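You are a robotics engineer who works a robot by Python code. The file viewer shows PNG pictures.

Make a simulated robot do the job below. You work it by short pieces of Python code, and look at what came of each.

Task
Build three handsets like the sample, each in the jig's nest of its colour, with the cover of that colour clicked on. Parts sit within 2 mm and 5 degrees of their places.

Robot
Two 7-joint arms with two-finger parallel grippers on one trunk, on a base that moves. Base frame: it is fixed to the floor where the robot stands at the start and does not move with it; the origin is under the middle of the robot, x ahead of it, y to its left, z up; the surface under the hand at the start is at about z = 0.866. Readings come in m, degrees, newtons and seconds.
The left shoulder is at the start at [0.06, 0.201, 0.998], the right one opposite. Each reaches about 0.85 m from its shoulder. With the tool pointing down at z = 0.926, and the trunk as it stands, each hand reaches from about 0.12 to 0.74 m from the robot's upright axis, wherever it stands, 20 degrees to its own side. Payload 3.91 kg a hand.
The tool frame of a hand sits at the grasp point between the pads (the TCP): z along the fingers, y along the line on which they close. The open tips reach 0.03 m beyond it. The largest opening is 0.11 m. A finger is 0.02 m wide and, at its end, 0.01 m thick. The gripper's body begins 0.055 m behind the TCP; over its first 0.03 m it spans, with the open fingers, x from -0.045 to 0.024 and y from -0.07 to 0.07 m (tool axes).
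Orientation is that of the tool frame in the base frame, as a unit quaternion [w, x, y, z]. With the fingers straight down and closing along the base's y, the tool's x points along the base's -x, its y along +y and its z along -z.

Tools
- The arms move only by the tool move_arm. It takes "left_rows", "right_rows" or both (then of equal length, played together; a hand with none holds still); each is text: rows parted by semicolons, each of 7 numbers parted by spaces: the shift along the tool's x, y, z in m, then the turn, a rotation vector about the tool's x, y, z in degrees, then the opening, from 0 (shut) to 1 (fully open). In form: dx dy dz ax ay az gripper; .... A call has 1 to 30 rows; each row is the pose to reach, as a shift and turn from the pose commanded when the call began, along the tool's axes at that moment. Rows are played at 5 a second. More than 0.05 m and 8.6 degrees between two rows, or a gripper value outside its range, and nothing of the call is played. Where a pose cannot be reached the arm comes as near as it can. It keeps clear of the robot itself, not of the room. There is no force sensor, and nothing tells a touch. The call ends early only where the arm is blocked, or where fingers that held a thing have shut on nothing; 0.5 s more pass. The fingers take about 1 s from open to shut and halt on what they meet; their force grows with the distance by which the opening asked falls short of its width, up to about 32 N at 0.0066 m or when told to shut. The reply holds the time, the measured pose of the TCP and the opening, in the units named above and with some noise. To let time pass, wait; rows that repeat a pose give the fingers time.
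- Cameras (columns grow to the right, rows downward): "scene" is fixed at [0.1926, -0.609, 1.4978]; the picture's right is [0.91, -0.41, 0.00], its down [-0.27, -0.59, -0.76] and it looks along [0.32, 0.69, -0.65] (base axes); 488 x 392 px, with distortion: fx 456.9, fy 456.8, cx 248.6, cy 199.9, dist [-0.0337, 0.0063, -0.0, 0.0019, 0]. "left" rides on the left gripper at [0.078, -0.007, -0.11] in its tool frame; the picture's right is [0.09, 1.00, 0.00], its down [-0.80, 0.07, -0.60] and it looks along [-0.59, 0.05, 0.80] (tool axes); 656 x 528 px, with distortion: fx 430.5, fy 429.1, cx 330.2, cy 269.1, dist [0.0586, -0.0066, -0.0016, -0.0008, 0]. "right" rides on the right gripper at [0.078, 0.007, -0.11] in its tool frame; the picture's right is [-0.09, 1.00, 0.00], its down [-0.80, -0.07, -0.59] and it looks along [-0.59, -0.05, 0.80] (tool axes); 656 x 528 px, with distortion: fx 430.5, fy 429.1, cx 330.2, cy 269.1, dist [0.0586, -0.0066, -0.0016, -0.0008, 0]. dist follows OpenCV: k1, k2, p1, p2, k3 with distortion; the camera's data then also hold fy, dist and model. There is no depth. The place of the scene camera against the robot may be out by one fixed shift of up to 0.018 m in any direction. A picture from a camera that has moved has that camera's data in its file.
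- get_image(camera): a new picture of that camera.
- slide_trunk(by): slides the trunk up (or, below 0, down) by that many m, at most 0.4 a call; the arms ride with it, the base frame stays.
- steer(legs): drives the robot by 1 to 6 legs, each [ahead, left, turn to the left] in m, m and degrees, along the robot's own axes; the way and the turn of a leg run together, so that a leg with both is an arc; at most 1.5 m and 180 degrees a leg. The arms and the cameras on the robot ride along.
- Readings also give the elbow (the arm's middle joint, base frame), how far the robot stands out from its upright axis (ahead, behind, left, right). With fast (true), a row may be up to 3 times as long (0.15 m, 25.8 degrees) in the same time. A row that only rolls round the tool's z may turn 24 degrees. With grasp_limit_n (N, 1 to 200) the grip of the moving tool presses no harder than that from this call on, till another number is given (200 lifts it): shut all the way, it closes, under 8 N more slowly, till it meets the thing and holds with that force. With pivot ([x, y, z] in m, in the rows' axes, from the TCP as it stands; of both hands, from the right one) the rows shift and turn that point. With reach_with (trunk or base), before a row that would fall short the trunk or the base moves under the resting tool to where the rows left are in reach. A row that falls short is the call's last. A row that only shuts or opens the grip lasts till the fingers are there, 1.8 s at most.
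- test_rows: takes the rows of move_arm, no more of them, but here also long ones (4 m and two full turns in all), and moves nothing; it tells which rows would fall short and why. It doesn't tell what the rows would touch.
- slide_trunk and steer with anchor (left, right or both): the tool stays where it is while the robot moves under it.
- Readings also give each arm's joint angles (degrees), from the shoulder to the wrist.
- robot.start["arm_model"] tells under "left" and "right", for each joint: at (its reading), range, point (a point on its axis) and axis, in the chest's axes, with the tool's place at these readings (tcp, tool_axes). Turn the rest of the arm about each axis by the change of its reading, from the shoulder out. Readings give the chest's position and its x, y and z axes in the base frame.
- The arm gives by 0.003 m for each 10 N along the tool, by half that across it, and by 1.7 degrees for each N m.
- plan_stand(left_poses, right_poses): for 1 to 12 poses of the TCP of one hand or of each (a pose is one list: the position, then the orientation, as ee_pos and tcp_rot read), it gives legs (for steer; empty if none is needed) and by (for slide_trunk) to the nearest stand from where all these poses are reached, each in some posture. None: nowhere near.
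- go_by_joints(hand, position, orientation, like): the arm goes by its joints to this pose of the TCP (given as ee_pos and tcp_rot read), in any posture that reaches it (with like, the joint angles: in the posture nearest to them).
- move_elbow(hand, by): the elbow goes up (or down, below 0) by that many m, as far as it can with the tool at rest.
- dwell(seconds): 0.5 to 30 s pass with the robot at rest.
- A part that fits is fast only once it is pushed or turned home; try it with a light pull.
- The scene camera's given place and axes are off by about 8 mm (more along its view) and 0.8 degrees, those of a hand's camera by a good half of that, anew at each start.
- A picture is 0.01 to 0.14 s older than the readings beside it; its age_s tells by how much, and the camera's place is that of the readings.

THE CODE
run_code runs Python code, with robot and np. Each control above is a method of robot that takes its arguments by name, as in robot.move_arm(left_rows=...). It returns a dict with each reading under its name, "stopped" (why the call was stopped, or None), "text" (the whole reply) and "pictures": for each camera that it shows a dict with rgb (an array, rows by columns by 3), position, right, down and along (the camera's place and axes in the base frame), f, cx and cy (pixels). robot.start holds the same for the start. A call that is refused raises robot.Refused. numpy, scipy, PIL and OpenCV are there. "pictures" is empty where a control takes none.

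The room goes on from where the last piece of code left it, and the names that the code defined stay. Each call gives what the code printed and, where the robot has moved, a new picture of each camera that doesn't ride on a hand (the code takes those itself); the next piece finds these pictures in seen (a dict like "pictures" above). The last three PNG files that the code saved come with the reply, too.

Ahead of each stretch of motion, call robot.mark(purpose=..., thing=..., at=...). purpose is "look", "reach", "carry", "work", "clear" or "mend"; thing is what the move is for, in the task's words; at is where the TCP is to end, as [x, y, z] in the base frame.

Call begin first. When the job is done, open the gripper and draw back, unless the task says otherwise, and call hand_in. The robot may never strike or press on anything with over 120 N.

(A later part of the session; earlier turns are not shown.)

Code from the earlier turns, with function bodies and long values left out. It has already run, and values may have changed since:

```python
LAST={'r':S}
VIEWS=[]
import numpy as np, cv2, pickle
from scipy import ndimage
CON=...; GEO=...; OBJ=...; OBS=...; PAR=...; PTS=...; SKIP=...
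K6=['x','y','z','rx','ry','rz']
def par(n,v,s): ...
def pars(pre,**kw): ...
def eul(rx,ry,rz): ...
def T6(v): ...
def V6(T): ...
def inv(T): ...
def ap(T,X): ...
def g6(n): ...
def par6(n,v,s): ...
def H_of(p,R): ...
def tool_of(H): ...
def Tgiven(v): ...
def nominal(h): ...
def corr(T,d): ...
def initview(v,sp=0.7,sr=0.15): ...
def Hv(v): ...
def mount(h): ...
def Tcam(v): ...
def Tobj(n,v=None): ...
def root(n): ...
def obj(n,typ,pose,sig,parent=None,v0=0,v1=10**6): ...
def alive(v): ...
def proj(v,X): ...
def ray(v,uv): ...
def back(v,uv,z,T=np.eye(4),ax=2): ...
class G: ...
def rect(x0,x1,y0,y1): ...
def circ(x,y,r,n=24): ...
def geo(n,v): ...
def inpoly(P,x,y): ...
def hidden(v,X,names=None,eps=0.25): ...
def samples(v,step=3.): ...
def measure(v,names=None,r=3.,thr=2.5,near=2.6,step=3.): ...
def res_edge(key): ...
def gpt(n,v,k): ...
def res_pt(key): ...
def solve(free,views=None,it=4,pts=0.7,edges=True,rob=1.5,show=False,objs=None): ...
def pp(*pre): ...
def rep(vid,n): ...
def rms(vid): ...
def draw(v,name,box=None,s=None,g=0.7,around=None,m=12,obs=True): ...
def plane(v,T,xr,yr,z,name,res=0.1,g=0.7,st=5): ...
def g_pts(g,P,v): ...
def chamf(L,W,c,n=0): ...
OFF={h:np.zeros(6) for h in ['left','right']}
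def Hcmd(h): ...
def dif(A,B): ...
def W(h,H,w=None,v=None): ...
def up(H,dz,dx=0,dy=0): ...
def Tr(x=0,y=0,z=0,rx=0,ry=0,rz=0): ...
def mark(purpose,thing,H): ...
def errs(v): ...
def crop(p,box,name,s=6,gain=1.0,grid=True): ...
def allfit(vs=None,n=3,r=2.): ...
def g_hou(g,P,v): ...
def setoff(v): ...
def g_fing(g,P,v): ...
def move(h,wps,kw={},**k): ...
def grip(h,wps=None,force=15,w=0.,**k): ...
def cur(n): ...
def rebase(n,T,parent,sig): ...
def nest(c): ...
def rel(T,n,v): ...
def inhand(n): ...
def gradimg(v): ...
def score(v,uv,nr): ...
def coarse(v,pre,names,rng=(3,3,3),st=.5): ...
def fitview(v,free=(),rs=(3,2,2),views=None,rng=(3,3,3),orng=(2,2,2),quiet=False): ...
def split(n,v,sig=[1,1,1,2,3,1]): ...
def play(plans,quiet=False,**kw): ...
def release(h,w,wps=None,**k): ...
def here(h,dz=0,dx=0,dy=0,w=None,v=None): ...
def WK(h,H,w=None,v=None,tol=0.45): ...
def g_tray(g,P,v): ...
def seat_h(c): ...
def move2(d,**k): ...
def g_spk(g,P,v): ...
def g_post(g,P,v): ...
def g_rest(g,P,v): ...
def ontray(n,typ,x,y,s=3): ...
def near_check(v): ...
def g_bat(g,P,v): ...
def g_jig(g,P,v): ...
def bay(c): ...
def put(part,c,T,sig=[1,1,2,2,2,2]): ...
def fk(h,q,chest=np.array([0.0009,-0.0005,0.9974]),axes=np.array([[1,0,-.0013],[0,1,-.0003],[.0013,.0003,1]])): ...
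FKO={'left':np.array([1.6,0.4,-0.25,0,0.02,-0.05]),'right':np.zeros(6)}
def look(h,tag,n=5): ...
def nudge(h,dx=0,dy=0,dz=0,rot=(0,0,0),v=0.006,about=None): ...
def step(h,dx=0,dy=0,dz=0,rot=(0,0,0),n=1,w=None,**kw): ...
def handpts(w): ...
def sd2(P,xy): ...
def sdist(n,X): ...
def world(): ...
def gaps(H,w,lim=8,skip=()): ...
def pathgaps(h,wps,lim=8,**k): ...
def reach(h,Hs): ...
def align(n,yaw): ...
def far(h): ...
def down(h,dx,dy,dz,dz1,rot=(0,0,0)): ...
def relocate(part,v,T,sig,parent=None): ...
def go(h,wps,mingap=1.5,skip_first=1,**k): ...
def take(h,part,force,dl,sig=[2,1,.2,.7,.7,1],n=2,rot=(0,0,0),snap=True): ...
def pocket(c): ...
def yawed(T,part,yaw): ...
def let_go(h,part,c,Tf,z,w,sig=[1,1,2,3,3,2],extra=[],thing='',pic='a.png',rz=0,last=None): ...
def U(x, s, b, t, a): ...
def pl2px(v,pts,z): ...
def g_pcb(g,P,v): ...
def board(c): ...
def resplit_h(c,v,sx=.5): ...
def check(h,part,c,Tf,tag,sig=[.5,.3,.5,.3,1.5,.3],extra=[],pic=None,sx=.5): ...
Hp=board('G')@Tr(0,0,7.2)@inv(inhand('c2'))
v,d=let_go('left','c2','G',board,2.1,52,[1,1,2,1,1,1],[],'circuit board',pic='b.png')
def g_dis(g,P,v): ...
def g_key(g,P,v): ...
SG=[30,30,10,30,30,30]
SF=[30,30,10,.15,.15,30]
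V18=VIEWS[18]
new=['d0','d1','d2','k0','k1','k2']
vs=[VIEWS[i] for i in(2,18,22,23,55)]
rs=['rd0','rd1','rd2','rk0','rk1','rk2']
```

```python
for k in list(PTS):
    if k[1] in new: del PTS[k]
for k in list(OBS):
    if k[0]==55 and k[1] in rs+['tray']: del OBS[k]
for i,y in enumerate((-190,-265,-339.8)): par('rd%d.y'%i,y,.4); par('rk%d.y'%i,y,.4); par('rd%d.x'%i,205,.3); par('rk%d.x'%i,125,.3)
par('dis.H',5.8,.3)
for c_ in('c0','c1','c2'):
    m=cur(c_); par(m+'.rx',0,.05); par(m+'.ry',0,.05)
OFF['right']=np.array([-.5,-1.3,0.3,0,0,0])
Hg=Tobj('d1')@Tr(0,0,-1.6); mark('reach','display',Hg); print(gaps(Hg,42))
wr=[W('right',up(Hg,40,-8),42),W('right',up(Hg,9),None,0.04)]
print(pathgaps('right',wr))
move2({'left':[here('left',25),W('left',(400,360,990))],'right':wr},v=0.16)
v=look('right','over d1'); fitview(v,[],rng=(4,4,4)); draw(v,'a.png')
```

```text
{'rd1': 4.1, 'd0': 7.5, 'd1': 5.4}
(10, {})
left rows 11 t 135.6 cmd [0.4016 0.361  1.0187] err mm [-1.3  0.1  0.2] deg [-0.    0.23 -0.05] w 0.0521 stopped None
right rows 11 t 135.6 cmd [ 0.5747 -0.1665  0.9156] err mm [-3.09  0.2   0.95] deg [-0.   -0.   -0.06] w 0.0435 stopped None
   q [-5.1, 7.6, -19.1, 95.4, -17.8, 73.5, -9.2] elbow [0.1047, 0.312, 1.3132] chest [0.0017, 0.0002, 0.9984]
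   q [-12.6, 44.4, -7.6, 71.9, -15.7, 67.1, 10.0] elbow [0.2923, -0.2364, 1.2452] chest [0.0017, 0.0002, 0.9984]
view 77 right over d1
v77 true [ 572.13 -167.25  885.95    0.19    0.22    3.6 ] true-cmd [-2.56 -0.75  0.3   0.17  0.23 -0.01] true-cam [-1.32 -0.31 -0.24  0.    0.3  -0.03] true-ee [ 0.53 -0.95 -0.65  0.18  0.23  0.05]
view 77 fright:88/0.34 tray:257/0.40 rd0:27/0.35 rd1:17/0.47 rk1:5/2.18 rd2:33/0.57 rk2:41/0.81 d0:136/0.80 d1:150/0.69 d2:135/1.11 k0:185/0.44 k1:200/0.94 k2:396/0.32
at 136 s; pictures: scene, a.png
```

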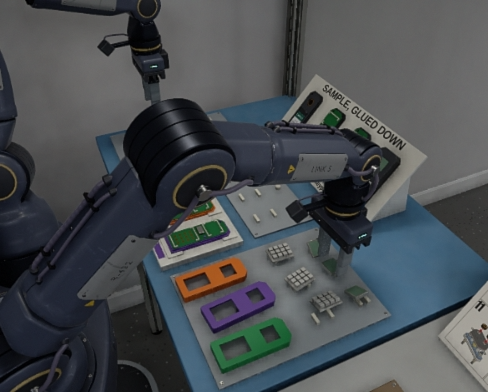

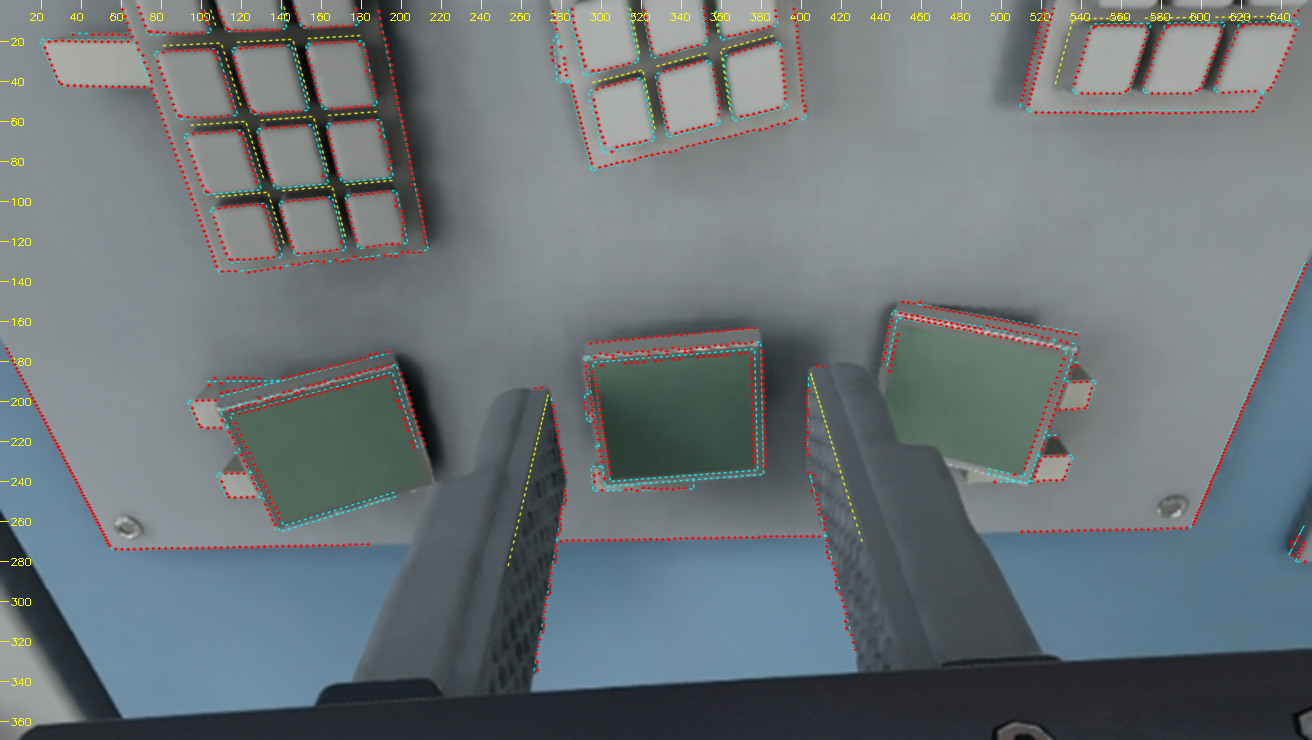

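```python
SKIP['tray']=['lb','mb','rb']
vs=[VIEWS[i] for i in(2,18,22,77)]
for r in(3,2,2):
    for q in vs: measure(q,r=r,near=2.2)
    solve(new+rs+['dis','key','rdis','rkey','v2','v18','v77','mright'])
solve(lambda k:True,it=2)
pp('mright','mleft','fing','dis','key','rest','traym','jig',*new); errs(v); rms(77); rep(77,'d1'); rep(77,'d0'); rep(77,'d2'); rep(77,'fright')
print(dif(Hv(v),fk('right',v['q'])[0])); d=rel(Hv(v),'d1',v); print('part in hand frame',d)
draw(v,'a.png',around=['d1'],obs=False); draw(v,'b.png',around=['d2'],obs=False)
for n in new:
    g=geo(n,None); X=ap(Tobj(n),g.A[[i for i,k in enumerate(g.n) if k.startswith('bot')]]); print(n,np.round(X[:,2]-PAR['jig.z']-PAR['traym.z'],2))
```

```text
mright: x=3.07(0.20) y=-3.54(0.12) z=-3.92(0.23) rx=-0.19(0.04) ry=0.27(0.07) rz=0.00(0.04)
mleft: x=5.82(0.06) y=3.96(0.04) z=0.23(0.09) rx=-0.25(0.01) ry=0.05(0.02) rz=0.24(0.01)
fing: a=9.66(0.02) dw=0.50(0.02) tap=-0.30(0.05)
dis: L=13.45(0.07) W=15.66(0.04) H=5.82(0.08) l=12.64(0.06) w=14.17(0.05) sz=0.03(0.07)
key: L=22.82(0.04) W=16.82(0.02) h=6.68(0.05) t=3.09(0.07) dx=10.16(0.01) dy=9.74(0.01) a=4.09(0.01) b=3.88(0.01)
rest: h=8.03(0.03)
traym: z=-9.27(0.03) t=2.52(0.11) lx0=-80.74(0.39) lx1=234.48(0.11) ly0=144.97(0.05) ly1=384.36(0.14) mx0=105.18(0.05) mx1=244.50(0.09) my0=-119.86(0.06) my1=119.77(0.05) rx0=-80.72(2.00) rx1=234.48(0.11) ry0=-384.54(0.18) ry1=-145.56(0.05)
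jig: x=378.01(0.07) y=90.04(0.06) z=873.79(0.10) rx=-0.01(0.01) ry=-0.04(0.01) rz=-0.08(0.02)
d0: x=572.43(0.13) y=-115.56(0.12) z=876.98(0.15) rx=25.65(0.29) ry=0.14(0.31) rz=-4.30(0.20)
d1: x=573.32(0.24) y=-167.97(0.13) z=879.51(0.46) rx=0.01(0.15) ry=0.00(0.15) rz=3.64(0.22)
d2: x=579.85(0.31) y=-233.86(0.26) z=876.77(0.45) rx=-25.52(1.22) ry=8.55(1.63) rz=0.43(1.01)
k0: x=503.28(0.10) y=-96.94(0.10) z=883.20(0.12) rx=-0.11(0.11) ry=-0.08(0.08) rz=-2.74(0.06)
k1: x=505.44(0.12) y=-168.58(0.13) z=883.13(0.16) rx=-0.11(0.13) ry=0.09(0.13) rz=11.02(0.10)
k2: x=522.73(0.13) y=-225.84(0.16) z=879.70(0.16) rx=-16.69(0.20) ry=0.12(0.22) rz=0.58(0.10)
v77 true [ 572.15 -167.38  885.81    0.13    0.01    3.54] true-cmd [-2.54 -0.88  0.16  0.12  0.02 -0.07] true-cam [-1.31 -0.44 -0.38 -0.05  0.09 -0.09] true-ee [ 0.55 -1.08 -0.79  0.12  0.02 -0.01]
view 77 fright:90/0.28 tray:250/0.12 rd0:25/0.22 rd1:16/0.15 rk1:4/0.12 rd2:31/0.17 rk2:41/0.20 d0:138/0.27 d1:152/0.37 d2:101/0.52 k0:193/0.30 k1:198/0.35 k2:366/0.24
77 d1 top0:14/0.58 top2:20/-0.31 top3:28/0.19 bot3:29/0.07 scr0:18/-0.16 scr2:18/1.21 scr3:25/-0.09
77 d0 top0:7/-0.03 top1:1/-0.13 top2:17/-1.30 top3:29/0.19 bot3:28/0.03 scr0:8/0.46 scr1:2/0.07 scr2:20/0.19 scr3:26/-0.13
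77 d2 top0:17/0.12 top2:13/-0.32 top3:11/-0.13 bot3:21/0.04 scr0:18/-0.37 scr2:12/1.25 scr3:9/0.79
77 fright tipR:13/-0.05 farR:30/0.12 endR:2/-0.36 tipL:13/-0.14 farL:30/0.09 endL:2/0.10
[ 1.4639  0.764  -0.7808 -0.0436  0.1628 -0.0154]
part in hand frame [ 1.1329 -0.6755 -6.2922 -0.1159 -0.0116  0.0912]
d0 [ 0.47  0.41 13.97 14.04]
d1 [9.17 9.17 9.18 9.18]
d2 [15.73 11.73 -1.62  2.38]
k0 [8.9  8.96 8.9  8.83]
k1 [8.9  8.83 8.77 8.84]
k2 [10.69 10.6   0.93  1.03]
at 136 s; pictures: a.png, b.png
```

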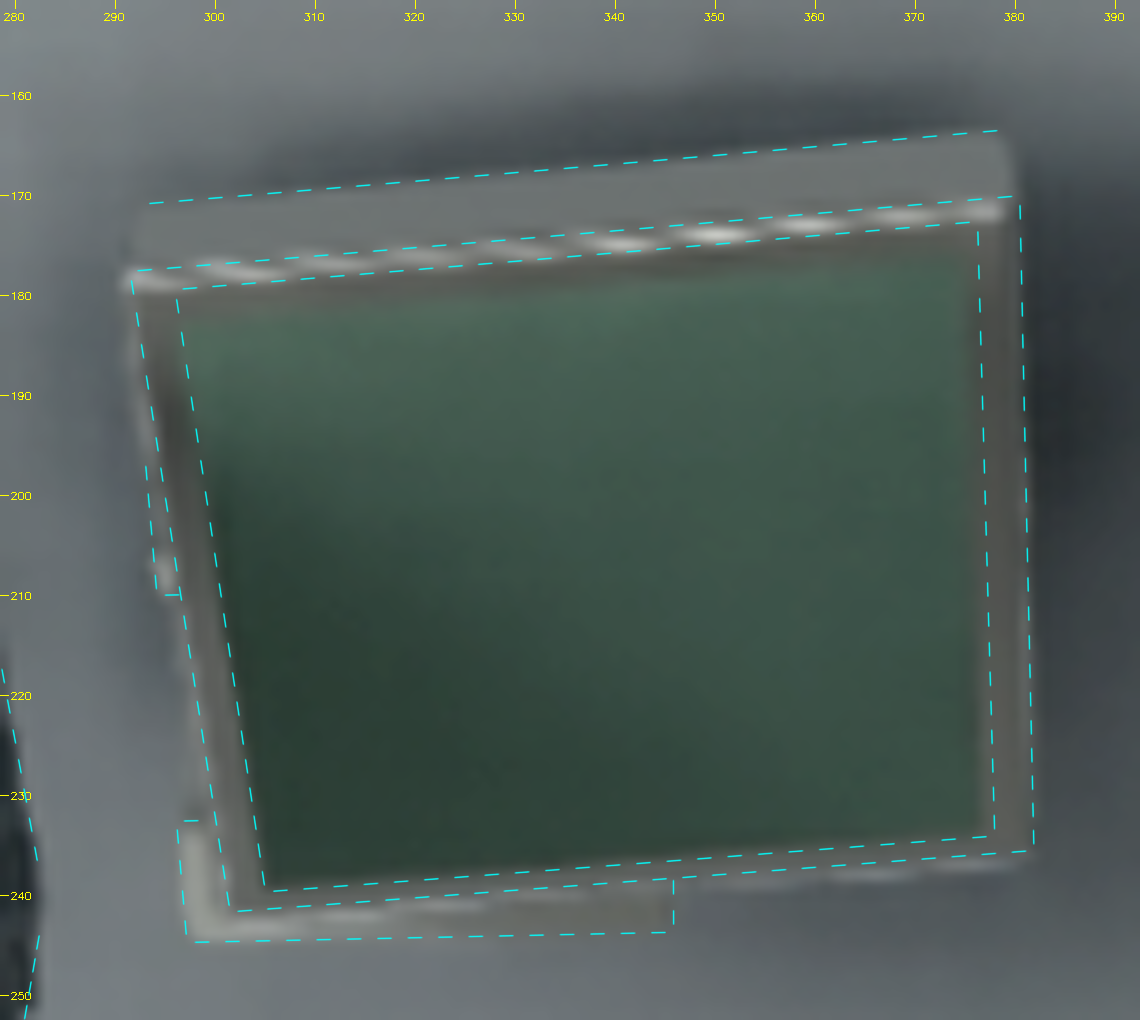

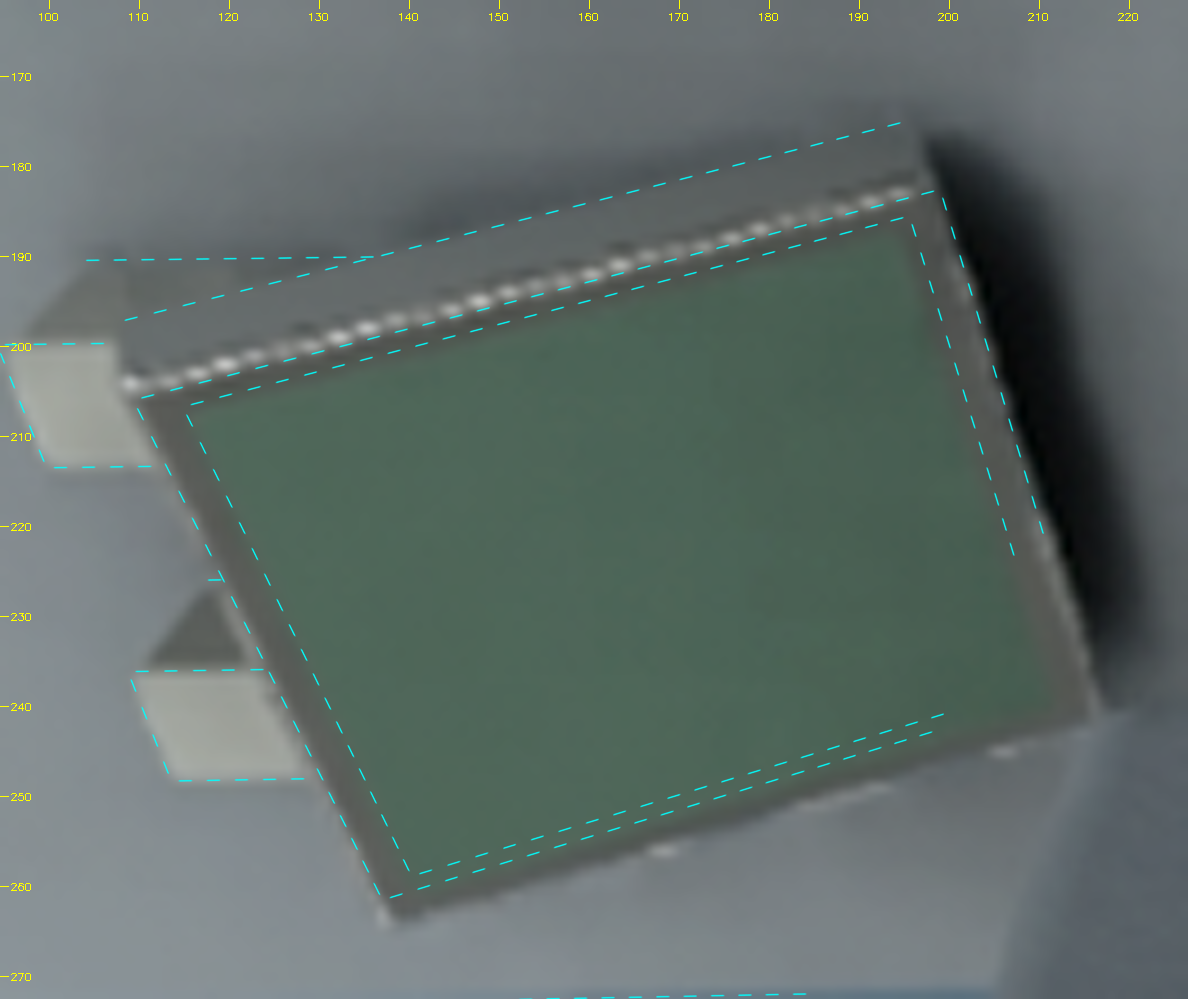

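```python
def g_dis(g,P,v):
    B=rect(-P('L'),P('L'),-P('W'),P('W')); g.poly('top',B,0,0); g.poly('bot',B,-P('H'),.4); g.prism(B,-P('H'),0)
    g.poly('scr',rect(-P('l'),P('l'),-P('w'),P('w')),P('sz'))
GEO['dis']=g_dis; pars('dis',L=(13.8,.05),W=(15.8,.05),l=(12.1,.3),w=(14.05,.3),sz=(.1,.001),seat=(6.3,.4))
_measure=measure
def meas_scr(v,n,r=2.):
    g=geo(n,v); T=Tobj(n,v); E=[];Tt=[];UV=[];NR=[];ST=[]
    ch=v['fl'][...,1]-.65*v['fl'][...,0]-.35*v['fl'][...,2]
    for k in range(4):
        e=g.n.index('scr%d'%k); L=np.linalg.norm(np.diff(proj(v,ap(T,np.array([g.A[e],g.B[e]]))),axis=0))
        if not 6<L<400: continue
        t=np.linspace(.08,.92,max(3,int(L/3))); X=ap(T,g.A[e]+(g.B-g.A)[e]*t[:,None])
        if (ap(inv(Tcam(v)),X)[:,2]<30).any(): continue
        uv=proj(v,X); tg=uv[-1]-uv[0]; tg/=np.linalg.norm(tg); nr=np.array([-tg[1],tg[0]])
        if (proj(v,T[:3,3])[0]-uv[0])@nr<0: nr=-nr
        ok=(uv[:,0]>4)&(uv[:,0]<v['fl'].shape[1]-5)&(uv[:,1]>4)&(uv[:,1]<v['fl'].shape[0]-5)
        if not ok.any(): continue
        oth=[m for m in alive(v) if m!=n]; out=(X.mean(0)-T[:3,3]); out/=np.linalg.norm(out)
        ok&=~hidden(v,X+out*.6,oth)&~hidden(v,X-out*1.,oth)
        o=np.arange(-r-3,r+3.01,.25); pr=0
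        for a in(-1,0,1):
            Uu=(uv[:,None]+a*tg+o[None,:,None]*nr).astype(np.float32); pr=pr+cv2.remap(ch,Uu[...,0],Uu[...,1],cv2.INTER_CUBIC,borderMode=cv2.BORDER_REPLICATE)/3
        gr=ndimage.gaussian_filter1d(pr,3.,axis=1,order=1,mode='nearest')*4; m=np.abs(o)<=r
        j=np.argmax(gr*m,1); I=np.arange(len(t)); j=np.clip(j,1,len(o)-2); a,b,c=gr[I,j-1],gr[I,j],gr[I,j+1]
        off=o[j]+.25*np.clip(.5*(a-c)/np.minimum(a-2*b+c,-1e-6),-.5,.5); ok&=(b>1.5)
        E+=[e]*ok.sum(); Tt+=list(t[ok]); UV+=list((uv+off[:,None]*nr)[ok]); NR+=[nr]*ok.sum(); ST+=list(b[ok])
    if len(E)<3: return None
    e=np.array(E); nm=np.array([g.n[i] for i in e]); _,ii,cnt=np.unique(nm,return_inverse=True,return_counts=True)
    return dict(e=e,t=np.array(Tt),uv=np.array(UV),nr=np.array(NR),sig=np.full(len(e),.25),w=1/np.sqrt(np.maximum(1.5,cnt[ii]/(3+cnt[ii]/8))),nm=nm,st=np.array(ST))
def measure(v,names=None,r=3.,**k):
    _measure(v,names,r,**k)
    for n in alive(v):
        if OBJ[n]['type']=='dis' and (names is None or n in names):
            o=OBS.pop((v['id'],n),None); s=meas_scr(v,n,r)
            if s is None: continue
            if o is not None:
                m=np.array([not a.startswith('scr') for a in o['nm']]); s={q:np.concatenate([s[q],o[q][m]]) for q in s}
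            OBS[(v['id'],n)]=s
def trayz(): return ap(Tobj('jig'),np.array([200,-260,PAR['traym.z']]))[2]
CON['d1']=lambda:(PAR['d1.z']-trayz()-PAR['rest.h']-PAR['dis.seat'])/.1
CON['d0']=lambda:(ap(Tobj('d0'),np.array([[s*13.8,-15.8,-PAR['dis.seat']] for s in(-1,1)]))[:,2]-trayz())/.1
CON['d2']=lambda:(ap(Tobj('d2'),np.array([[s*13.8,15.8,-PAR['dis.seat']] for s in(-1,1)]))[:,2]-trayz())/.1
for k,a in zip(K6,[580.9,-233.7,876.7,-24.5,0,4.4]): PAR['d2.'+k]=a
PAR['d1.x']=574.2; PAR['d1.z']=879
for k in list(OBS):
    if k[1] in('d0','d1','d2'): del OBS[k]
for r in(3,2,2):
    for q in vs+[VIEWS[23]]: measure(q,['d0','d1','d2'],r=r,near=2.2)
    solve(new+['dis'])
pp('dis','d0','d1','d2'); rep(77,'d1'); rep(77,'d0'); rep(77,'d2'); rep(18,'d2'); rep(22,'d0'); d=rel(Hv(v),'d1',v); print('part in hand frame',d)
draw(v,'a.png',(90,140,550,280))
```

```text
dis: L=13.80(0.04) W=15.80(0.05) H=6.17(0.07) l=11.92(0.02) w=13.98(0.02) sz=0.10(0.00) seat=6.53(0.09)
d0: x=572.70(0.04) y=-115.70(0.03) z=877.46(0.04) rx=26.08(0.15) ry=-0.29(0.15) rz=-4.08(0.15)
d1: x=573.91(0.07) y=-168.18(0.03) z=879.28(0.12) rx=-0.00(0.14) ry=-0.10(0.14) rz=3.70(0.17)
d2: x=580.32(0.07) y=-233.91(0.05) z=877.17(0.11) rx=-24.23(0.44) ry=0.62(0.22) rz=4.14(0.25)
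77 d1 scr0:19/0.02 scr1:24/0.14 scr2:19/-0.16 scr3:26/0.07 bot3:29/0.12
77 d0 scr0:7/0.01 scr1:5/0.07 scr2:21/-0.01 scr3:27/-0.04 bot3:28/0.11
77 d2 scr0:19/0.17 scr1:20/-0.12 scr2:13/-0.14 scr3:27/-0.05 bot3:24/0.02
18 d2 scr0:8/-0.03 scr1:11/-0.15 scr2:8/0.34 scr3:11/-0.12 bot0:2/0.53 bot3:9/0.12
22 d0 scr0:2/-0.00 scr1:11/0.03 scr2:14/0.03 scr3:13/0.11 bot2:10/-0.05 bot3:19/-0.12
part in hand frame [ 1.7059 -0.9233 -6.5198 -0.1272 -0.1092  0.1538]
at 136 s; pictures: a.png
```

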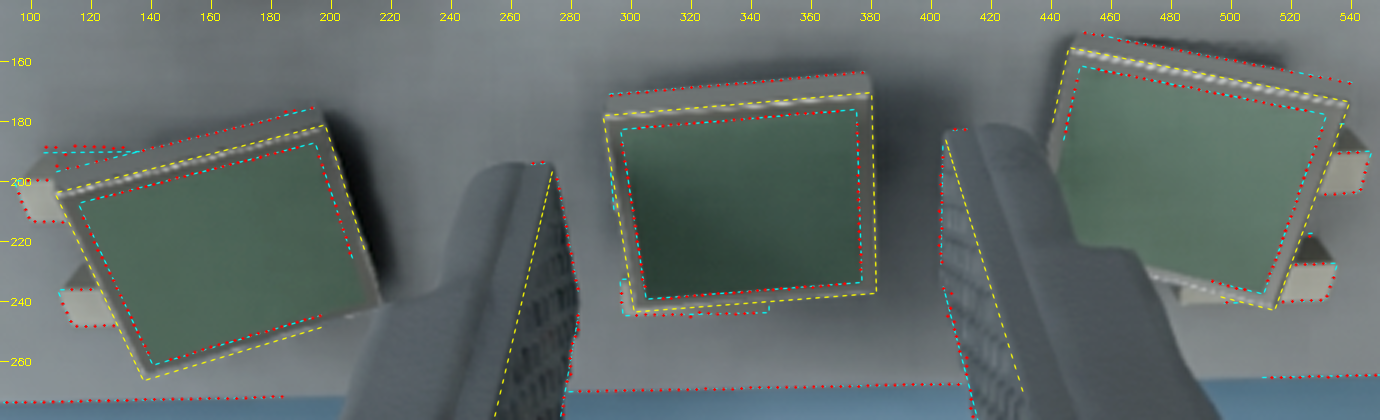

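```python
FKO['right']=np.array([1.8,0.5,-0.6,0,0.1,-0.07])
BD=dict(P='c0',O='c1',G='c2')
def dseat(c): return Tobj(cur(BD[c]))@Tr(PAR['pcb.dx'],0,0)
def kseat(c): return Tobj(cur(BD[c]))@Tr(PAR['pcb.kx'],0,0)
v=take('right','d1',10,(d[0]-.5,d[1],d[2]-1.7),sig=[2,1,.2,.5,.5,1])
assert 0.030<v['w']<0.033 and PAR[cur('d1')+'.z']>0.0
OFF['right']=np.array([-1.3,-1.4,0.4,0,0,0])
Hp=dseat('G')@Tr(0,0,8.8)@inv(inhand('d1')); mark('carry','display',up(Hp,-2.3))
go('right',[here('right',36),W('right',up(Hp,22)),W('right',up(Hp,2.8),None,0.03)],v=0.18)
v,d=check('right','d1','G',dseat,'over dseat G',sig=[.5,.3,.15,.5,.7,.3],extra=['c2'],pic='a.png',sx=.2)
```

```text
right rows 3 t 138.4 cmd [ 0.5759 -0.1673  0.9074] err mm [-1.55  0.93  0.27] deg [-0.01  0.23 -0.06] w 0.0313 stopped None
   q [-12.3, 45.2, -7.7, 71.9, -15.7, 66.5, 9.9] elbow [0.2916, -0.2363, 1.2407] chest [0.0016, 0.0002, 0.9984]
view 78 right held d1
expected in hand [ 0.72  0.    0.65 -0.01 -0.33  0.  ]
v78 true [ 573.17 -167.99  878.64    0.01    0.24    3.56] true-cmd [-2.77 -0.66  1.21 -0.01  0.23 -0.05] true-cam [-1.71 -1.    0.25  0.01  0.15 -0.08] true-ee [-1.11 -1.59  0.94 -0.    0.01  0.01]
view 78 fright:58/0.66 tray:225/0.10 rd0:24/0.35 rk1:4/0.20 rd2:27/0.28 rk2:41/0.17 k0:180/0.32 k1:212/0.33 k2:386/0.30 d0:110/0.12 d2:117/0.13 d1_1:107/0.19
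d1_1: x=0.93(0.09) y=-0.01(0.03) z=0.57(0.16) rx=-0.15(0.41) ry=-0.66(0.26) rz=-0.26(0.23)
path 17 {}
right rows 17 t 142.4 cmd [0.4104 0.1704 0.9246] err mm [-0.04 -1.13  0.23] deg [0.2  0.06 0.12] w 0.0313 stopped None
   q [-49.8, 56.0, -2.9, 71.9, -11.0, 67.7, 53.2] elbow [0.2402, -0.0648, 1.2489] chest [0.0018, -0.0002, 0.9982]
view 79 right over dseat G
v79 true [409.77 170.12 894.62   0.31   0.69   0.35] true-cmd [-0.34 -0.38  0.04  0.16  0.07  0.12] true-cam [-0.69 -0.41  0.63 -0.01 -0.03 -0.  ] true-ee [-0.27  0.64 -0.18 -0.04  0.    0.  ]
view 79 fright:50/0.59 jig:175/0.21 tray:118/0.12 c0_5:2/0.17 hP_13:51/0.18 c1_5:542/0.16 hO_12:255/0.27 hG_13:167/0.21 c2_5:399/0.20 d1_2:105/0.16
d1_2: x=0.94(0.08) y=-0.00(0.03) z=0.54(0.13) rx=-0.11(0.38) ry=-0.69(0.27) rz=-0.10(0.17)
hG_13: x=0.38(0.17) y=79.52(0.04) z=8.13(0.03) rx=-0.00(0.05) ry=0.00(0.05) rz=0.03(0.10)
c2_5: x=0.91(0.04) y=79.09(0.04) z=10.13(0.05) rx=-0.01(0.05) ry=-0.00(0.04) rz=0.00(0.06)
79 hG_13 top4:41/-0.39 fl0:64/-0.08 fl3:1/0.03 fl4:61/-0.09
==> part in target frame [ 0.88  1.03 11.21  0.21  0.05  0.33]  tips over housing 12.69
at 142 s; pictures: scene, a.png
```

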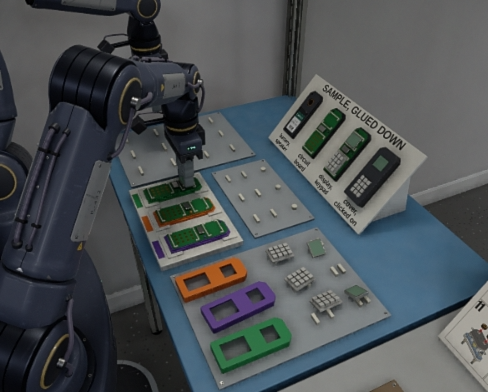

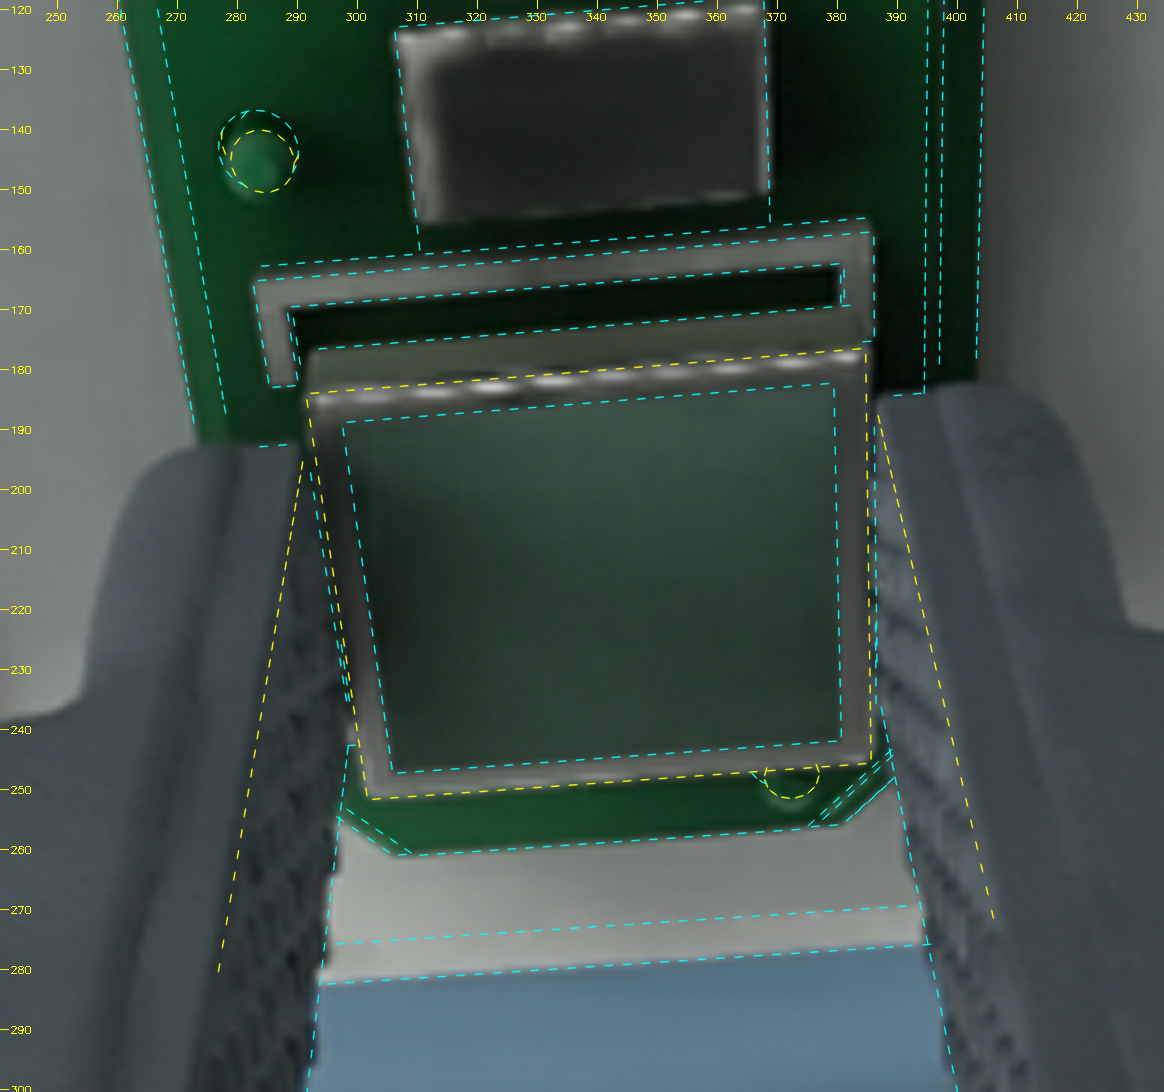

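```python
par('pcb.c1',10.3,.3); measure(v,[cur('c2')],r=2); solve(['pcb.c1']); print(PAR['pcb.c1'])
SD_=[.5,.3,.12,.5,1,.3]
step('right',-d[0],-d[1],-(d[2]-9.2))
v,d=check('right','d1','G',dseat,'rim dseat G',sig=SD_,extra=['c2'],sx=.2)
```

```text
10.810620726564697
right rows 1 t 143.1 cmd [0.4096 0.1694 0.9226] err mm [-1.25 -1.4  -0.16] deg [0.2  0.18 0.23] w 0.0313 stopped None
   q [-49.8, 55.8, -2.9, 72.8, -11.0, 67.1, 53.3] elbow [0.2414, -0.0675, 1.2483] chest [0.0018, -0.0002, 0.9982]
view 80 right rim dseat G
v80 true [408.09 168.45 892.16   0.27   0.72   0.35] true-cmd [-1.14 -1.02 -0.41  0.12  0.09  0.12] true-cam [ 1.33 -0.13 -0.12 -0.09 -0.01 -0.11] true-ee [ 0.21  0.27 -0.25 -0.08 -0.09 -0.11]
view 80 fright:44/0.80 jig:173/0.22 tray:123/0.11 c0_5:3/0.90 hP_13:58/0.12 c1_5:590/0.14 hO_12:264/0.30 hG_14:164/0.23 c2_6:391/0.20 d1_3:100/0.23
d1_3: x=0.93(0.07) y=0.01(0.03) z=0.54(0.11) rx=0.04(0.38) ry=-0.46(0.27) rz=-0.03(0.17)
hG_14: x=0.37(0.17) y=79.52(0.04) z=8.13(0.03) rx=0.00(0.05) ry=-0.00(0.05) rz=0.09(0.10)
c2_6: x=0.90(0.04) y=79.08(0.03) z=10.14(0.05) rx=-0.01(0.05) ry=-0.01(0.04) rz=-0.01(0.06)
80 hG_14 top4:41/0.39 fl0:63/-0.10 fl3:1/0.05 fl4:59/-0.14
==> part in target frame [-0.78 -0.61  8.74  0.33  0.3   0.4 ]  tips over housing 10.23
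at 143 s; pictures: scene
```

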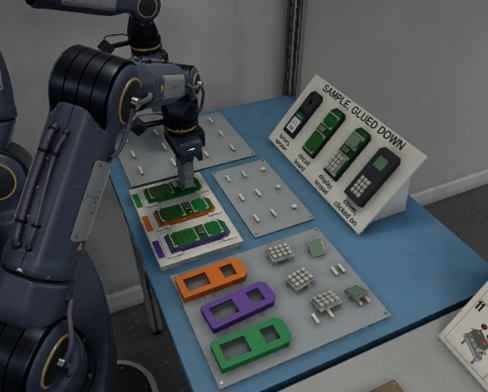

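```python
rows=[]
for h in('left','right'):
    vv=[q for q in VIEWS if q['hand']==h and q['id'] not in(21,29,30,31,32,34)]
    for a,b in zip(vv,vv[1:]):
        Ca,Cb=H_of(a['cp'],a['cR']),H_of(b['cp'],b['cR']); dc=(Cb-Ca)[:3,3]
        if np.linalg.norm(dc)<11: rows.append(np.r_[b['id'],np.linalg.norm(dc),dc,dif(Hv(a),Ca)[:3],dif(Hv(b),Cb)[:3]-dif(Hv(a),Ca)[:3]])
rows=np.array(rows); print(np.round(rows[np.argsort(rows[:,1])],2))
m=(rows[:,1]>1.5)&(rows[:,1]<6)
for k in range(3):
    A=np.c_[np.ones(m.sum()),rows[m,2+k],rows[m,5+k]]; c,*_=np.linalg.lstsq(A,rows[m,8+k],rcond=None); print(k,c,np.std(rows[m,8+k]),np.std(rows[m,8+k]-A@c))
```

```text
[[36.    0.    0.    0.    0.   -1.05 -0.77  2.38  0.46 -0.14 -0.03]
 [65.    0.    0.    0.    0.   -1.87 -0.91  1.03  0.03 -0.05  0.49]
 [49.    0.    0.    0.    0.   -2.08 -1.66  1.49  0.26  0.39 -0.02]
 [41.    0.    0.    0.    0.   -1.78 -1.43  1.11 -0.09  0.17 -0.27]
 [59.    0.    0.    0.    0.   -1.32 -0.86  0.94  0.02  0.03  0.37]
 [71.    0.    0.    0.    0.   -1.58 -1.17  1.53  0.02  0.21 -0.66]
 [76.    0.    0.    0.    0.   -1.85 -0.94  0.96 -0.35 -0.64  0.59]
 [26.    0.63  0.2   0.   -0.6  -2.08 -1.23  0.66 -0.11 -0.29  0.69]
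 [14.    0.8   0.    0.   -0.8  -3.06 -1.49  1.8   0.68 -0.96  0.72]
 [20.    0.85  0.   -0.3  -0.8  -2.68 -1.84  1.75  0.39  1.59 -1.43]
 [54.    1.34  0.25 -0.55 -1.2  -1.24  0.23  0.54  0.09 -1.47  0.53]
 [ 9.    1.8  -1.7   0.    0.6  -1.37 -2.5   3.09 -0.32  0.05 -1.49]
 [64.    1.86  0.2   0.42 -1.8  -1.95 -1.24  0.76  0.08  0.34  0.27]
 [48.    2.39  0.24  1.12 -2.1  -1.49 -2.32  1.52 -0.59  0.67 -0.03]
 [80.    2.43 -0.88 -1.03 -2.01 -0.34 -0.38  0.04 -0.8  -0.64 -0.45]
 [35.    2.5   0.    0.15 -2.5  -1.22 -1.24  1.51  0.17  0.47  0.87]
 [25.    3.1  -0.65 -0.4  -3.   -1.8  -1.04 -0.16 -0.28 -0.19  0.82]
 [63.    3.27 -0.07 -0.42 -3.24 -1.77 -0.78  0.42 -0.19 -0.46  0.34]
 [47.    3.37  0.75  0.23 -3.28 -1.32 -1.28  1.65 -0.17 -1.04 -0.14]
 [53.    3.39 -0.54 -0.7  -3.27 -1.01 -0.42  1.4  -0.24  0.65 -0.86]
 [69.    3.56 -0.01 -0.56 -3.51 -1.88 -0.63  1.02  0.46 -0.59  0.83]
 [58.    3.71 -0.09 -0.21 -3.7  -1.56 -0.91 -0.1   0.24  0.05  1.04]
 [40.    4.25  0.61  0.34 -4.19 -1.71 -1.31  0.11 -0.07 -0.12  1.  ]
 [ 7.    4.26  1.46  0.56 -3.97 -2.81 -2.35  0.8  -0.46 -0.22  0.05]
 [70.    4.49 -0.43  0.47 -4.45 -1.42 -1.22  1.86 -0.16  0.06 -0.33]
 [ 8.    4.69  0.47  0.22 -4.66 -3.27 -2.56  0.85  1.89  0.07  2.25]
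 [51.    5.05  0.52 -0.14 -5.02 -2.07 -0.67 -0.08 -0.38 -0.42  0.83]
 [75.    5.37  0.59  0.09 -5.34 -2.18 -1.16  0.66  0.33  0.22  0.3 ]
 [67.    5.44 -1.09  0.9  -5.25  0.01 -1.53  0.72  0.56  0.95  0.74]
 [56.    6.25  2.51 -4.97 -2.85 -2.23  0.   -1.17 -0.08 -0.    0.88]
 [38.    6.29 -1.15 -3.45 -5.14 -0.99  0.52  1.42 -0.16 -0.41  0.68]
 [16.    6.4   0.    0.   -6.4  -0.61 -0.7   0.29 -1.62 -0.54  1.19]
 [73.    6.59  0.01  1.17 -6.49 -0.22 -2.55  2.77 -0.2  -0.18 -0.79]
 [45.    6.6  -0.56  1.24 -6.46 -0.48 -1.62  1.7  -1.18  0.38 -0.25]
 [13.    6.8   0.    0.   -6.8  -3.08 -1.72  0.24  0.02  0.23  1.56]
 [19.    7.3   0.    0.25 -7.3  -2.78 -2.32  0.75  0.11  0.49  1.  ]
 [61.    8.26  0.51 -0.19 -8.25 -1.76 -0.64  1.96  0.91 -0.12 -1.53]
 [78.    8.36  1.26 -0.83 -8.22 -2.54 -0.88  0.16 -0.23  0.22  1.06]
 [23.    8.63  0.    0.4  -8.62 -1.7  -2.09  0.99  0.61 -0.49 -0.06]
 [11.    9.86  1.02 -0.75 -9.77 -3.43 -0.68  1.29  0.64 -0.26 -0.  ]
 [28.    9.93  0.    1.   -9.88 -2.19 -2.39  1.82  2.19  0.37 -0.98]]
0 [-0.7106 -0.1978 -0.4376] 0.5757760226560388 0.5176538666150752
1 [0.0621 0.5126 0.0775] 0.49955839705529287 0.4364481709346924
2 [-0.0622 -0.2215 -0.3907] 0.8176388581760904 0.601652566986192
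at 143 s; pictures: none, as the robot has not moved
```

```python
down('right',.7,.48,-1.9,0.)
v,d=check('right','d1','G',dseat,'in dseat G',sig=[.5,.3,.15,1,2,.3],extra=['c2'],sx=.2,pic='a.png')
```

```text
right rows 2 t 143.7 cmd [0.4103 0.1699 0.9207] err mm [-2.45  0.32 -0.26] deg [0.09 0.06 0.12] w 0.0313 stopped None
   q [-49.9, 55.9, -2.9, 72.9, -11.0, 66.8, 53.4] elbow [0.2426, -0.0655, 1.2519] chest [0.0018, -0.0002, 0.9982]
view 81 right in dseat G
v81 true [407.29 169.38 890.75   0.31   0.68   0.36] true-cmd [-2.64 -0.57  0.08  0.17  0.05  0.13] true-cam [-0.64 -0.07  0.44  0.03 -0.11 -0.21] true-ee [-0.15 -0.93  0.34  0.08 -0.01  0.01]
view 81 fright:45/0.59 jig:183/0.24 tray:124/0.11 hP_13:48/0.11 c1_5:582/0.15 hO_12:276/0.30 hG_15:146/0.14 c2_7:345/0.24 d1_4:79/0.17
d1_4: x=0.99(0.08) y=-0.02(0.03) z=0.54(0.13) rx=0.16(0.50) ry=-0.41(0.28) rz=-0.01(0.18)
hG_15: x=0.33(0.17) y=79.51(0.04) z=8.12(0.03) rx=0.00(0.05) ry=0.00(0.05) rz=0.03(0.10)
c2_7: x=-0.16(0.04) y=79.13(0.04) z=10.14(0.05) rx=-0.01(0.05) ry=-0.00(0.05) rz=0.03(0.06)
81 hG_15 top4:23/-0.04 fl0:62/-0.05 fl3:1/0.18 fl4:59/-0.10 pin2:1/0.61
==> part in target frame [-0.48  0.22  7.34  0.5   0.31  0.39]  tips over housing 8.82
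at 144 s; pictures: scene, a.png
```

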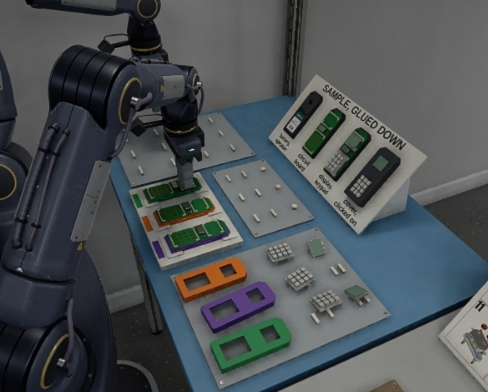

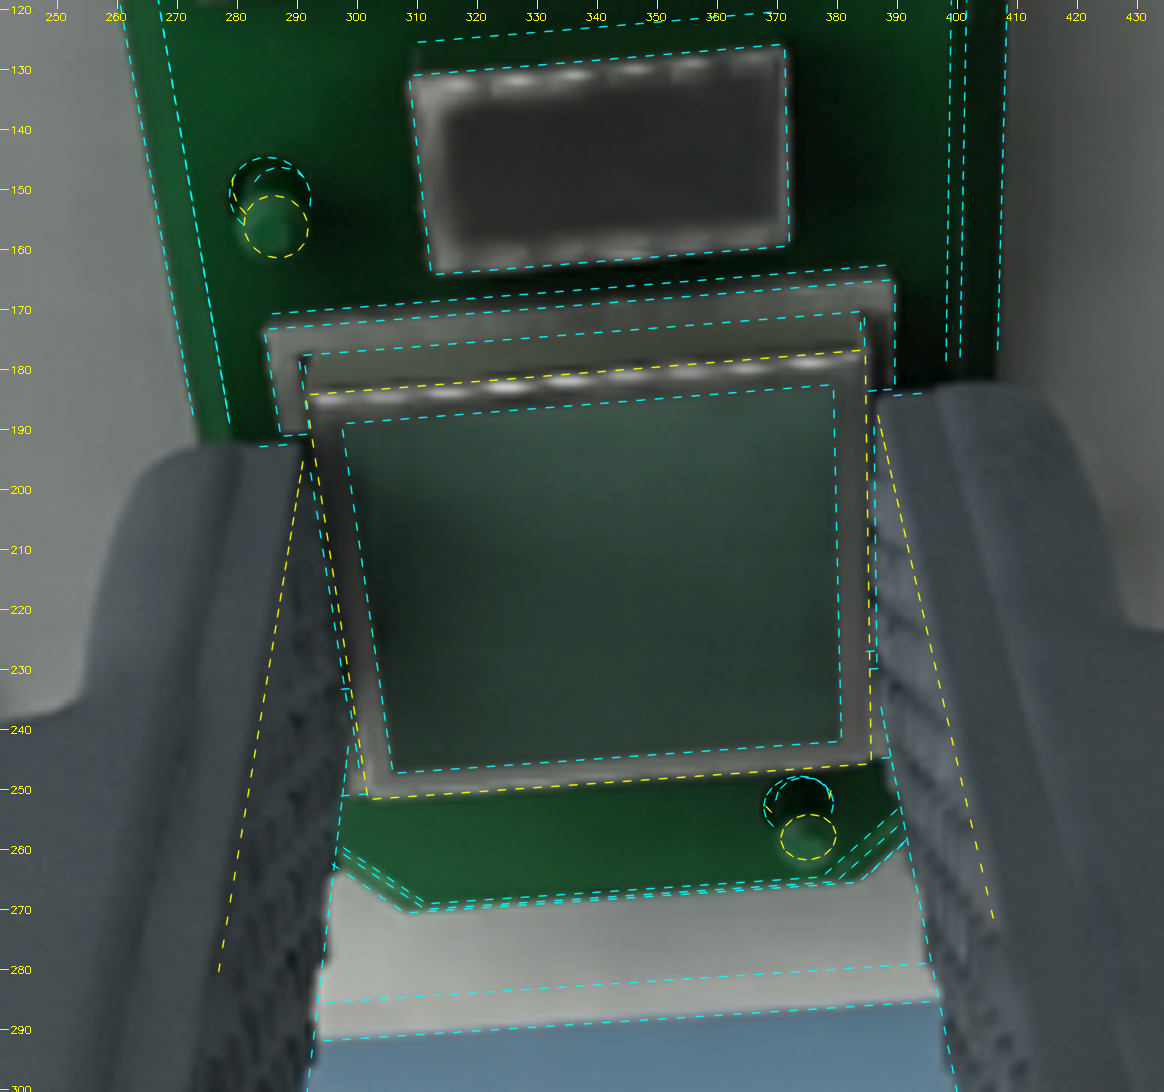

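```python
v,d=let_go('right','d1','G',dseat,6.53,38,[1,1,1,2,2,2],['c2'],'display',last=(.5,-.1,-.7))
for part,c in(('d0','O'),('d2','P')):
  for yaw in(-90,90):
    Hg=Tobj(part)@Tr(0,0,-1,0,0,yaw); Hp=dseat(c)@Tr(0,0,7.2,0,4,0)@Tr(0,0,-1,0,0,yaw)
    print(part,yaw,gaps(Hg,36),gaps(Hp,27.6),gaps(Hp,33),reach('right',[up(Hcmd('right'),25),Hg@Tr(0,0,30),Hg,up(Hg,30),up(Hp,20),Hp]))
print(LAST['r']['text'])
```

```text
right rows 2 t 144.6 cmd [0.4108 0.1698 0.92  ] err mm [-2.15 -0.18 -0.66] deg [0.09 0.18 0.23] w 0.0385 stopped None
   q [-49.8, 56.2, -2.9, 72.8, -11.0, 66.7, 53.4] elbow [0.2415, -0.0647, 1.249] chest [0.0018, -0.0002, 0.9982]
view 82 right released d1
v82 true [407.81 169.41 888.91   0.25   0.73   0.36] true-cmd [-2.62 -0.44 -1.05  0.11  0.11  0.13] true-cam [-0.51 -1.87 -0.25  0.02 -0.1  -0.1 ] true-ee [-0.37 -0.31 -0.39  0.02 -0.07 -0.1 ]
view 82 fright:72/0.59 jig:170/0.22 tray:130/0.11 hP_13:40/0.16 c1_5:608/0.16 hO_12:261/0.26 hG_16:155/0.23 c2_8:376/0.23 d1_5:90/0.21
==> released part in target frame [ 0.01  0.36  5.59  0.16 -0.44  0.33]
82 d1_5 scr0:19/-0.08 scr1:25/-0.03 scr2:19/-0.09 scr3:27/0.00
d0 -90 {'tray': 6.0, 'rd0': 4.9, 'd0': 4.2} {'s1_6': 7.3, 'c1_5': 0.6, 'hO_12': 0.8} {'c1_5': 0.6, 'hO_12': 0.8} every row is in reach
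d0 90 {'tray': 6.0, 'rd0': 4.9, 'd0': 4.2} {'s1_6': 7.3, 'c1_5': 0.6, 'hO_12': 0.8} {'c1_5': 0.6, 'hO_12': 0.8} every row is in reach
d2 -90 {'tray': 5.8, 'rd2': 6.8, 'd2': 4.2, 'k2': 5.2} {'s2_4': 7.5, 'c0_5': 0.6, 'hP_13': 0.8} {'c0_5': 0.6, 'hP_13': 0.8} every row is in reach
d2 90 {'tray': 5.8, 'rd2': 6.8, 'd2': 4.2, 'k2': 5.2} {'s2_4': 7.5, 'c0_5': 0.6, 'hP_13': 0.8} {'c0_5': 0.6, 'hP_13': 0.8} every row is in reach
t: 144.6
left_ee_pos: [0.4004, 0.361, 1.0189]
left_tcp_rot: [-0.002, 0.0, 1.0, 0.0]
left_grip_width: 0.0521
left_joint angles: [-5.2, 7.7, -19.1, 95.3, -17.9, 73.5, -9.1]
left_elbow: [0.1039, 0.3176, 1.3161]
right_ee_pos: [0.4086, 0.1696, 0.9193]
right_tcp_rot: [-0.007, -0.004, 1.0, 0.002]
right_grip_width: 0.0385
right_joint angles: [-49.8, 56.2, -2.9, 72.8, -11.0, 66.7, 53.4]
right_elbow: [0.2415, -0.0647, 1.249]
right joints allow a turn about the tool's z of: [160.0, -250.0]
trunk travel left (down, up): [-0.442, 0.148]
robot x, y, heading: [-0.0027, -0.0021, -0.0]
stands out: [0.464, 0.287, 0.417, 0.297]
chest position: [0.0018, -0.0002, 0.9982]
chest axes: [[1.0, 0.0, -0.0016], [0.0, 1.0, -0.0013], [0.0016, 0.0013, 1.0]]
at 145 s; pictures: scene, a.png
```

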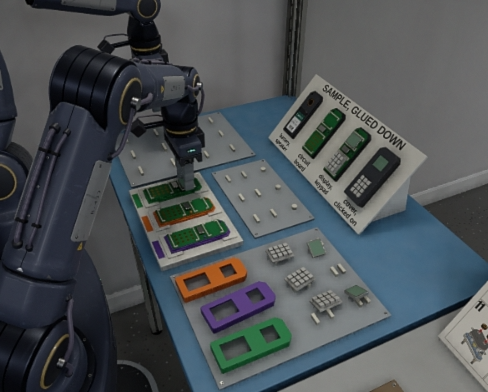

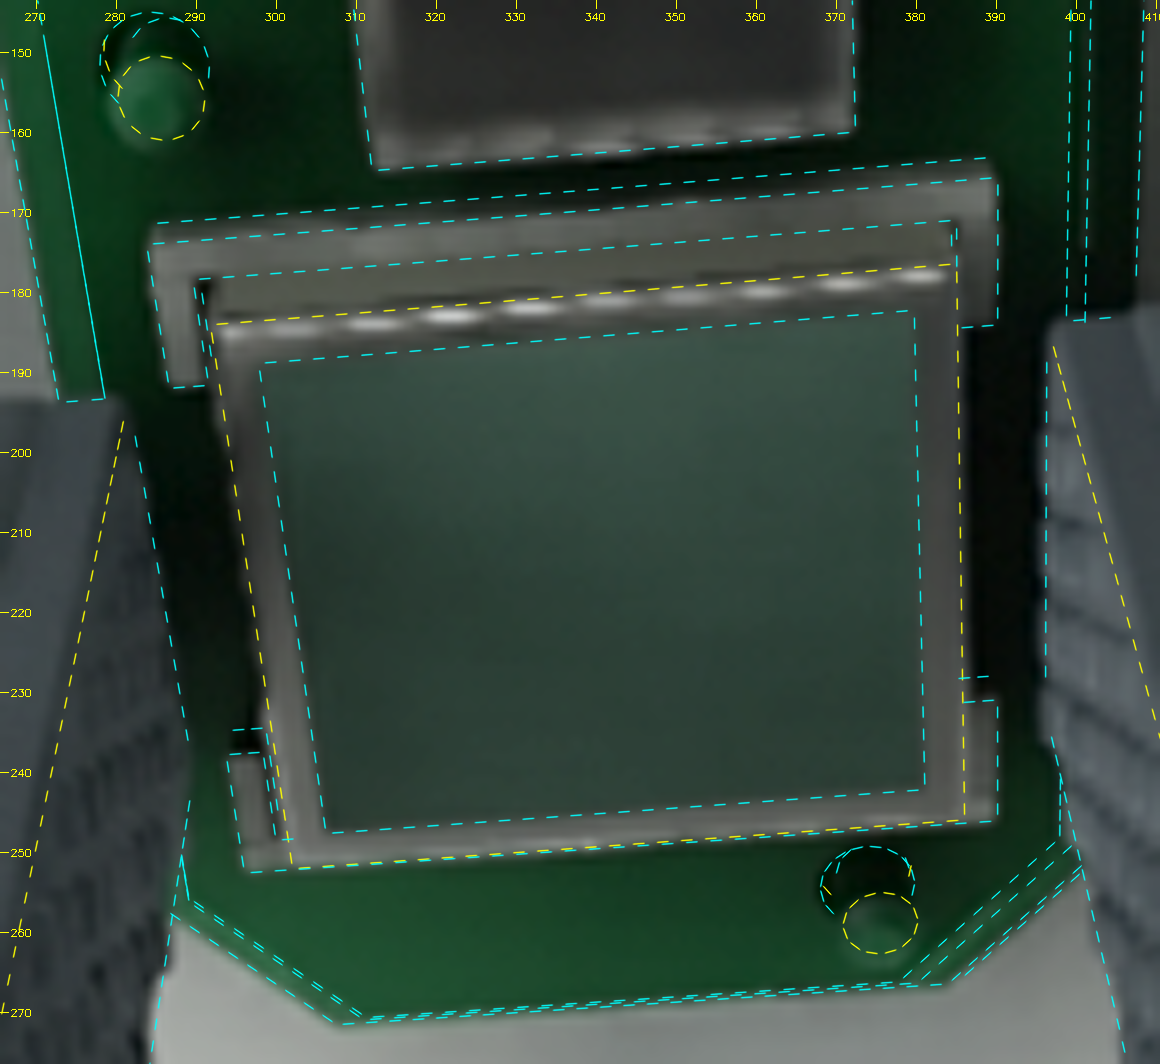

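```python
OFF['right']=np.array([-1.7,-0.8,0.2,0.05,0.08,0.0])
Hg=Tobj('d0')@Tr(0,0,-1,0,0,90); mark('reach','display',Hg)
go('right',[here('right',20),W('right',Hg@Tr(0,0,42),37),W('right',Hg@Tr(0,0,5),None,0.04)],v=0.18,w=40)
v=look('right','over d0'); fitview(v,[],rng=(5,5,4))
for r in(2,2): measure(v,r=r); solve(new+rs+['dis','v%d'%v['id'],'v77','v78','mright'])
errs(v); rms(v['id']); pp('dis','d0','mright'); d=rel(Hv(v),'d0',v); print('part in hand frame',d); draw(v,'a.png')
```

```text
path 18 {'d0': (5.3, 17)}
right rows 18 t 148.7 cmd [ 0.5731 -0.1298  0.9078] err mm [-3.24 -1.43 -1.8 ] deg [-0.09  0.05  0.09] w 0.0385 stopped None
   q [12.7, 44.8, 24.0, 76.8, -12.8, 58.8, -75.6] elbow [0.291, -0.3358, 1.2056] chest [0.0019, -0.0003, 0.9974]
view 83 right over d0
v83 true [ 571.17 -119.59  879.42   -0.49  -26.04   86.11] true-cmd [-3.08 -2.94 -1.43 -0.01 -0.07 -0.03] true-cam [-1.57 -0.95 -0.15  0.1  -0.04 -0.12] true-ee [ 0.2  -1.47  0.39  0.09 -0.12 -0.12]
view 83 fright:74/0.46 jig:68/1.18 tray:266/0.16 po2:35/0.64 rb2:10/0.70 c0_5:19/1.34 hP_13:19/2.11 rd0:13/0.80 rk0:13/2.96 rd1:169/0.49 k0:268/0.39 k1:384/0.49 d0:105/0.43
v83 true [ 571.21 -119.65  879.42   -0.43  -26.06   86.11] true-cmd [-3.04 -3.   -1.43  0.03 -0.01 -0.  ] true-cam [-1.53 -1.01 -0.15  0.13  0.01 -0.1 ] true-ee [ 0.24 -1.53  0.39  0.12 -0.07 -0.1 ]
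view 83 fright:75/0.46 jig:68/0.77 tray:266/0.17 po2:35/0.71 rb2:10/0.83 c0_5:18/0.85 hP_13:20/1.75 rd0:13/0.55 rk0:15/0.84 rd1:168/0.47 k0:268/0.36 k1:385/0.44 d0:104/0.40
dis: L=13.80(0.04) W=15.80(0.05) H=6.16(0.07) l=11.91(0.01) w=13.97(0.01) sz=0.10(0.00) seat=6.58(0.08)
d0: x=572.67(0.03) y=-115.68(0.02) z=877.48(0.03) rx=25.99(0.12) ry=-0.26(0.12) rz=-4.11(0.11)
mright: x=3.07(0.01) y=-3.54(0.01) z=-3.92(0.01) rx=-0.19(0.00) ry=0.27(0.01) rz=0.00(0.00)
part in hand frame [  2.7954  -1.1585  -3.5311  -0.0744   0.1053 -90.082 ]
at 149 s; pictures: scene, a.png
```

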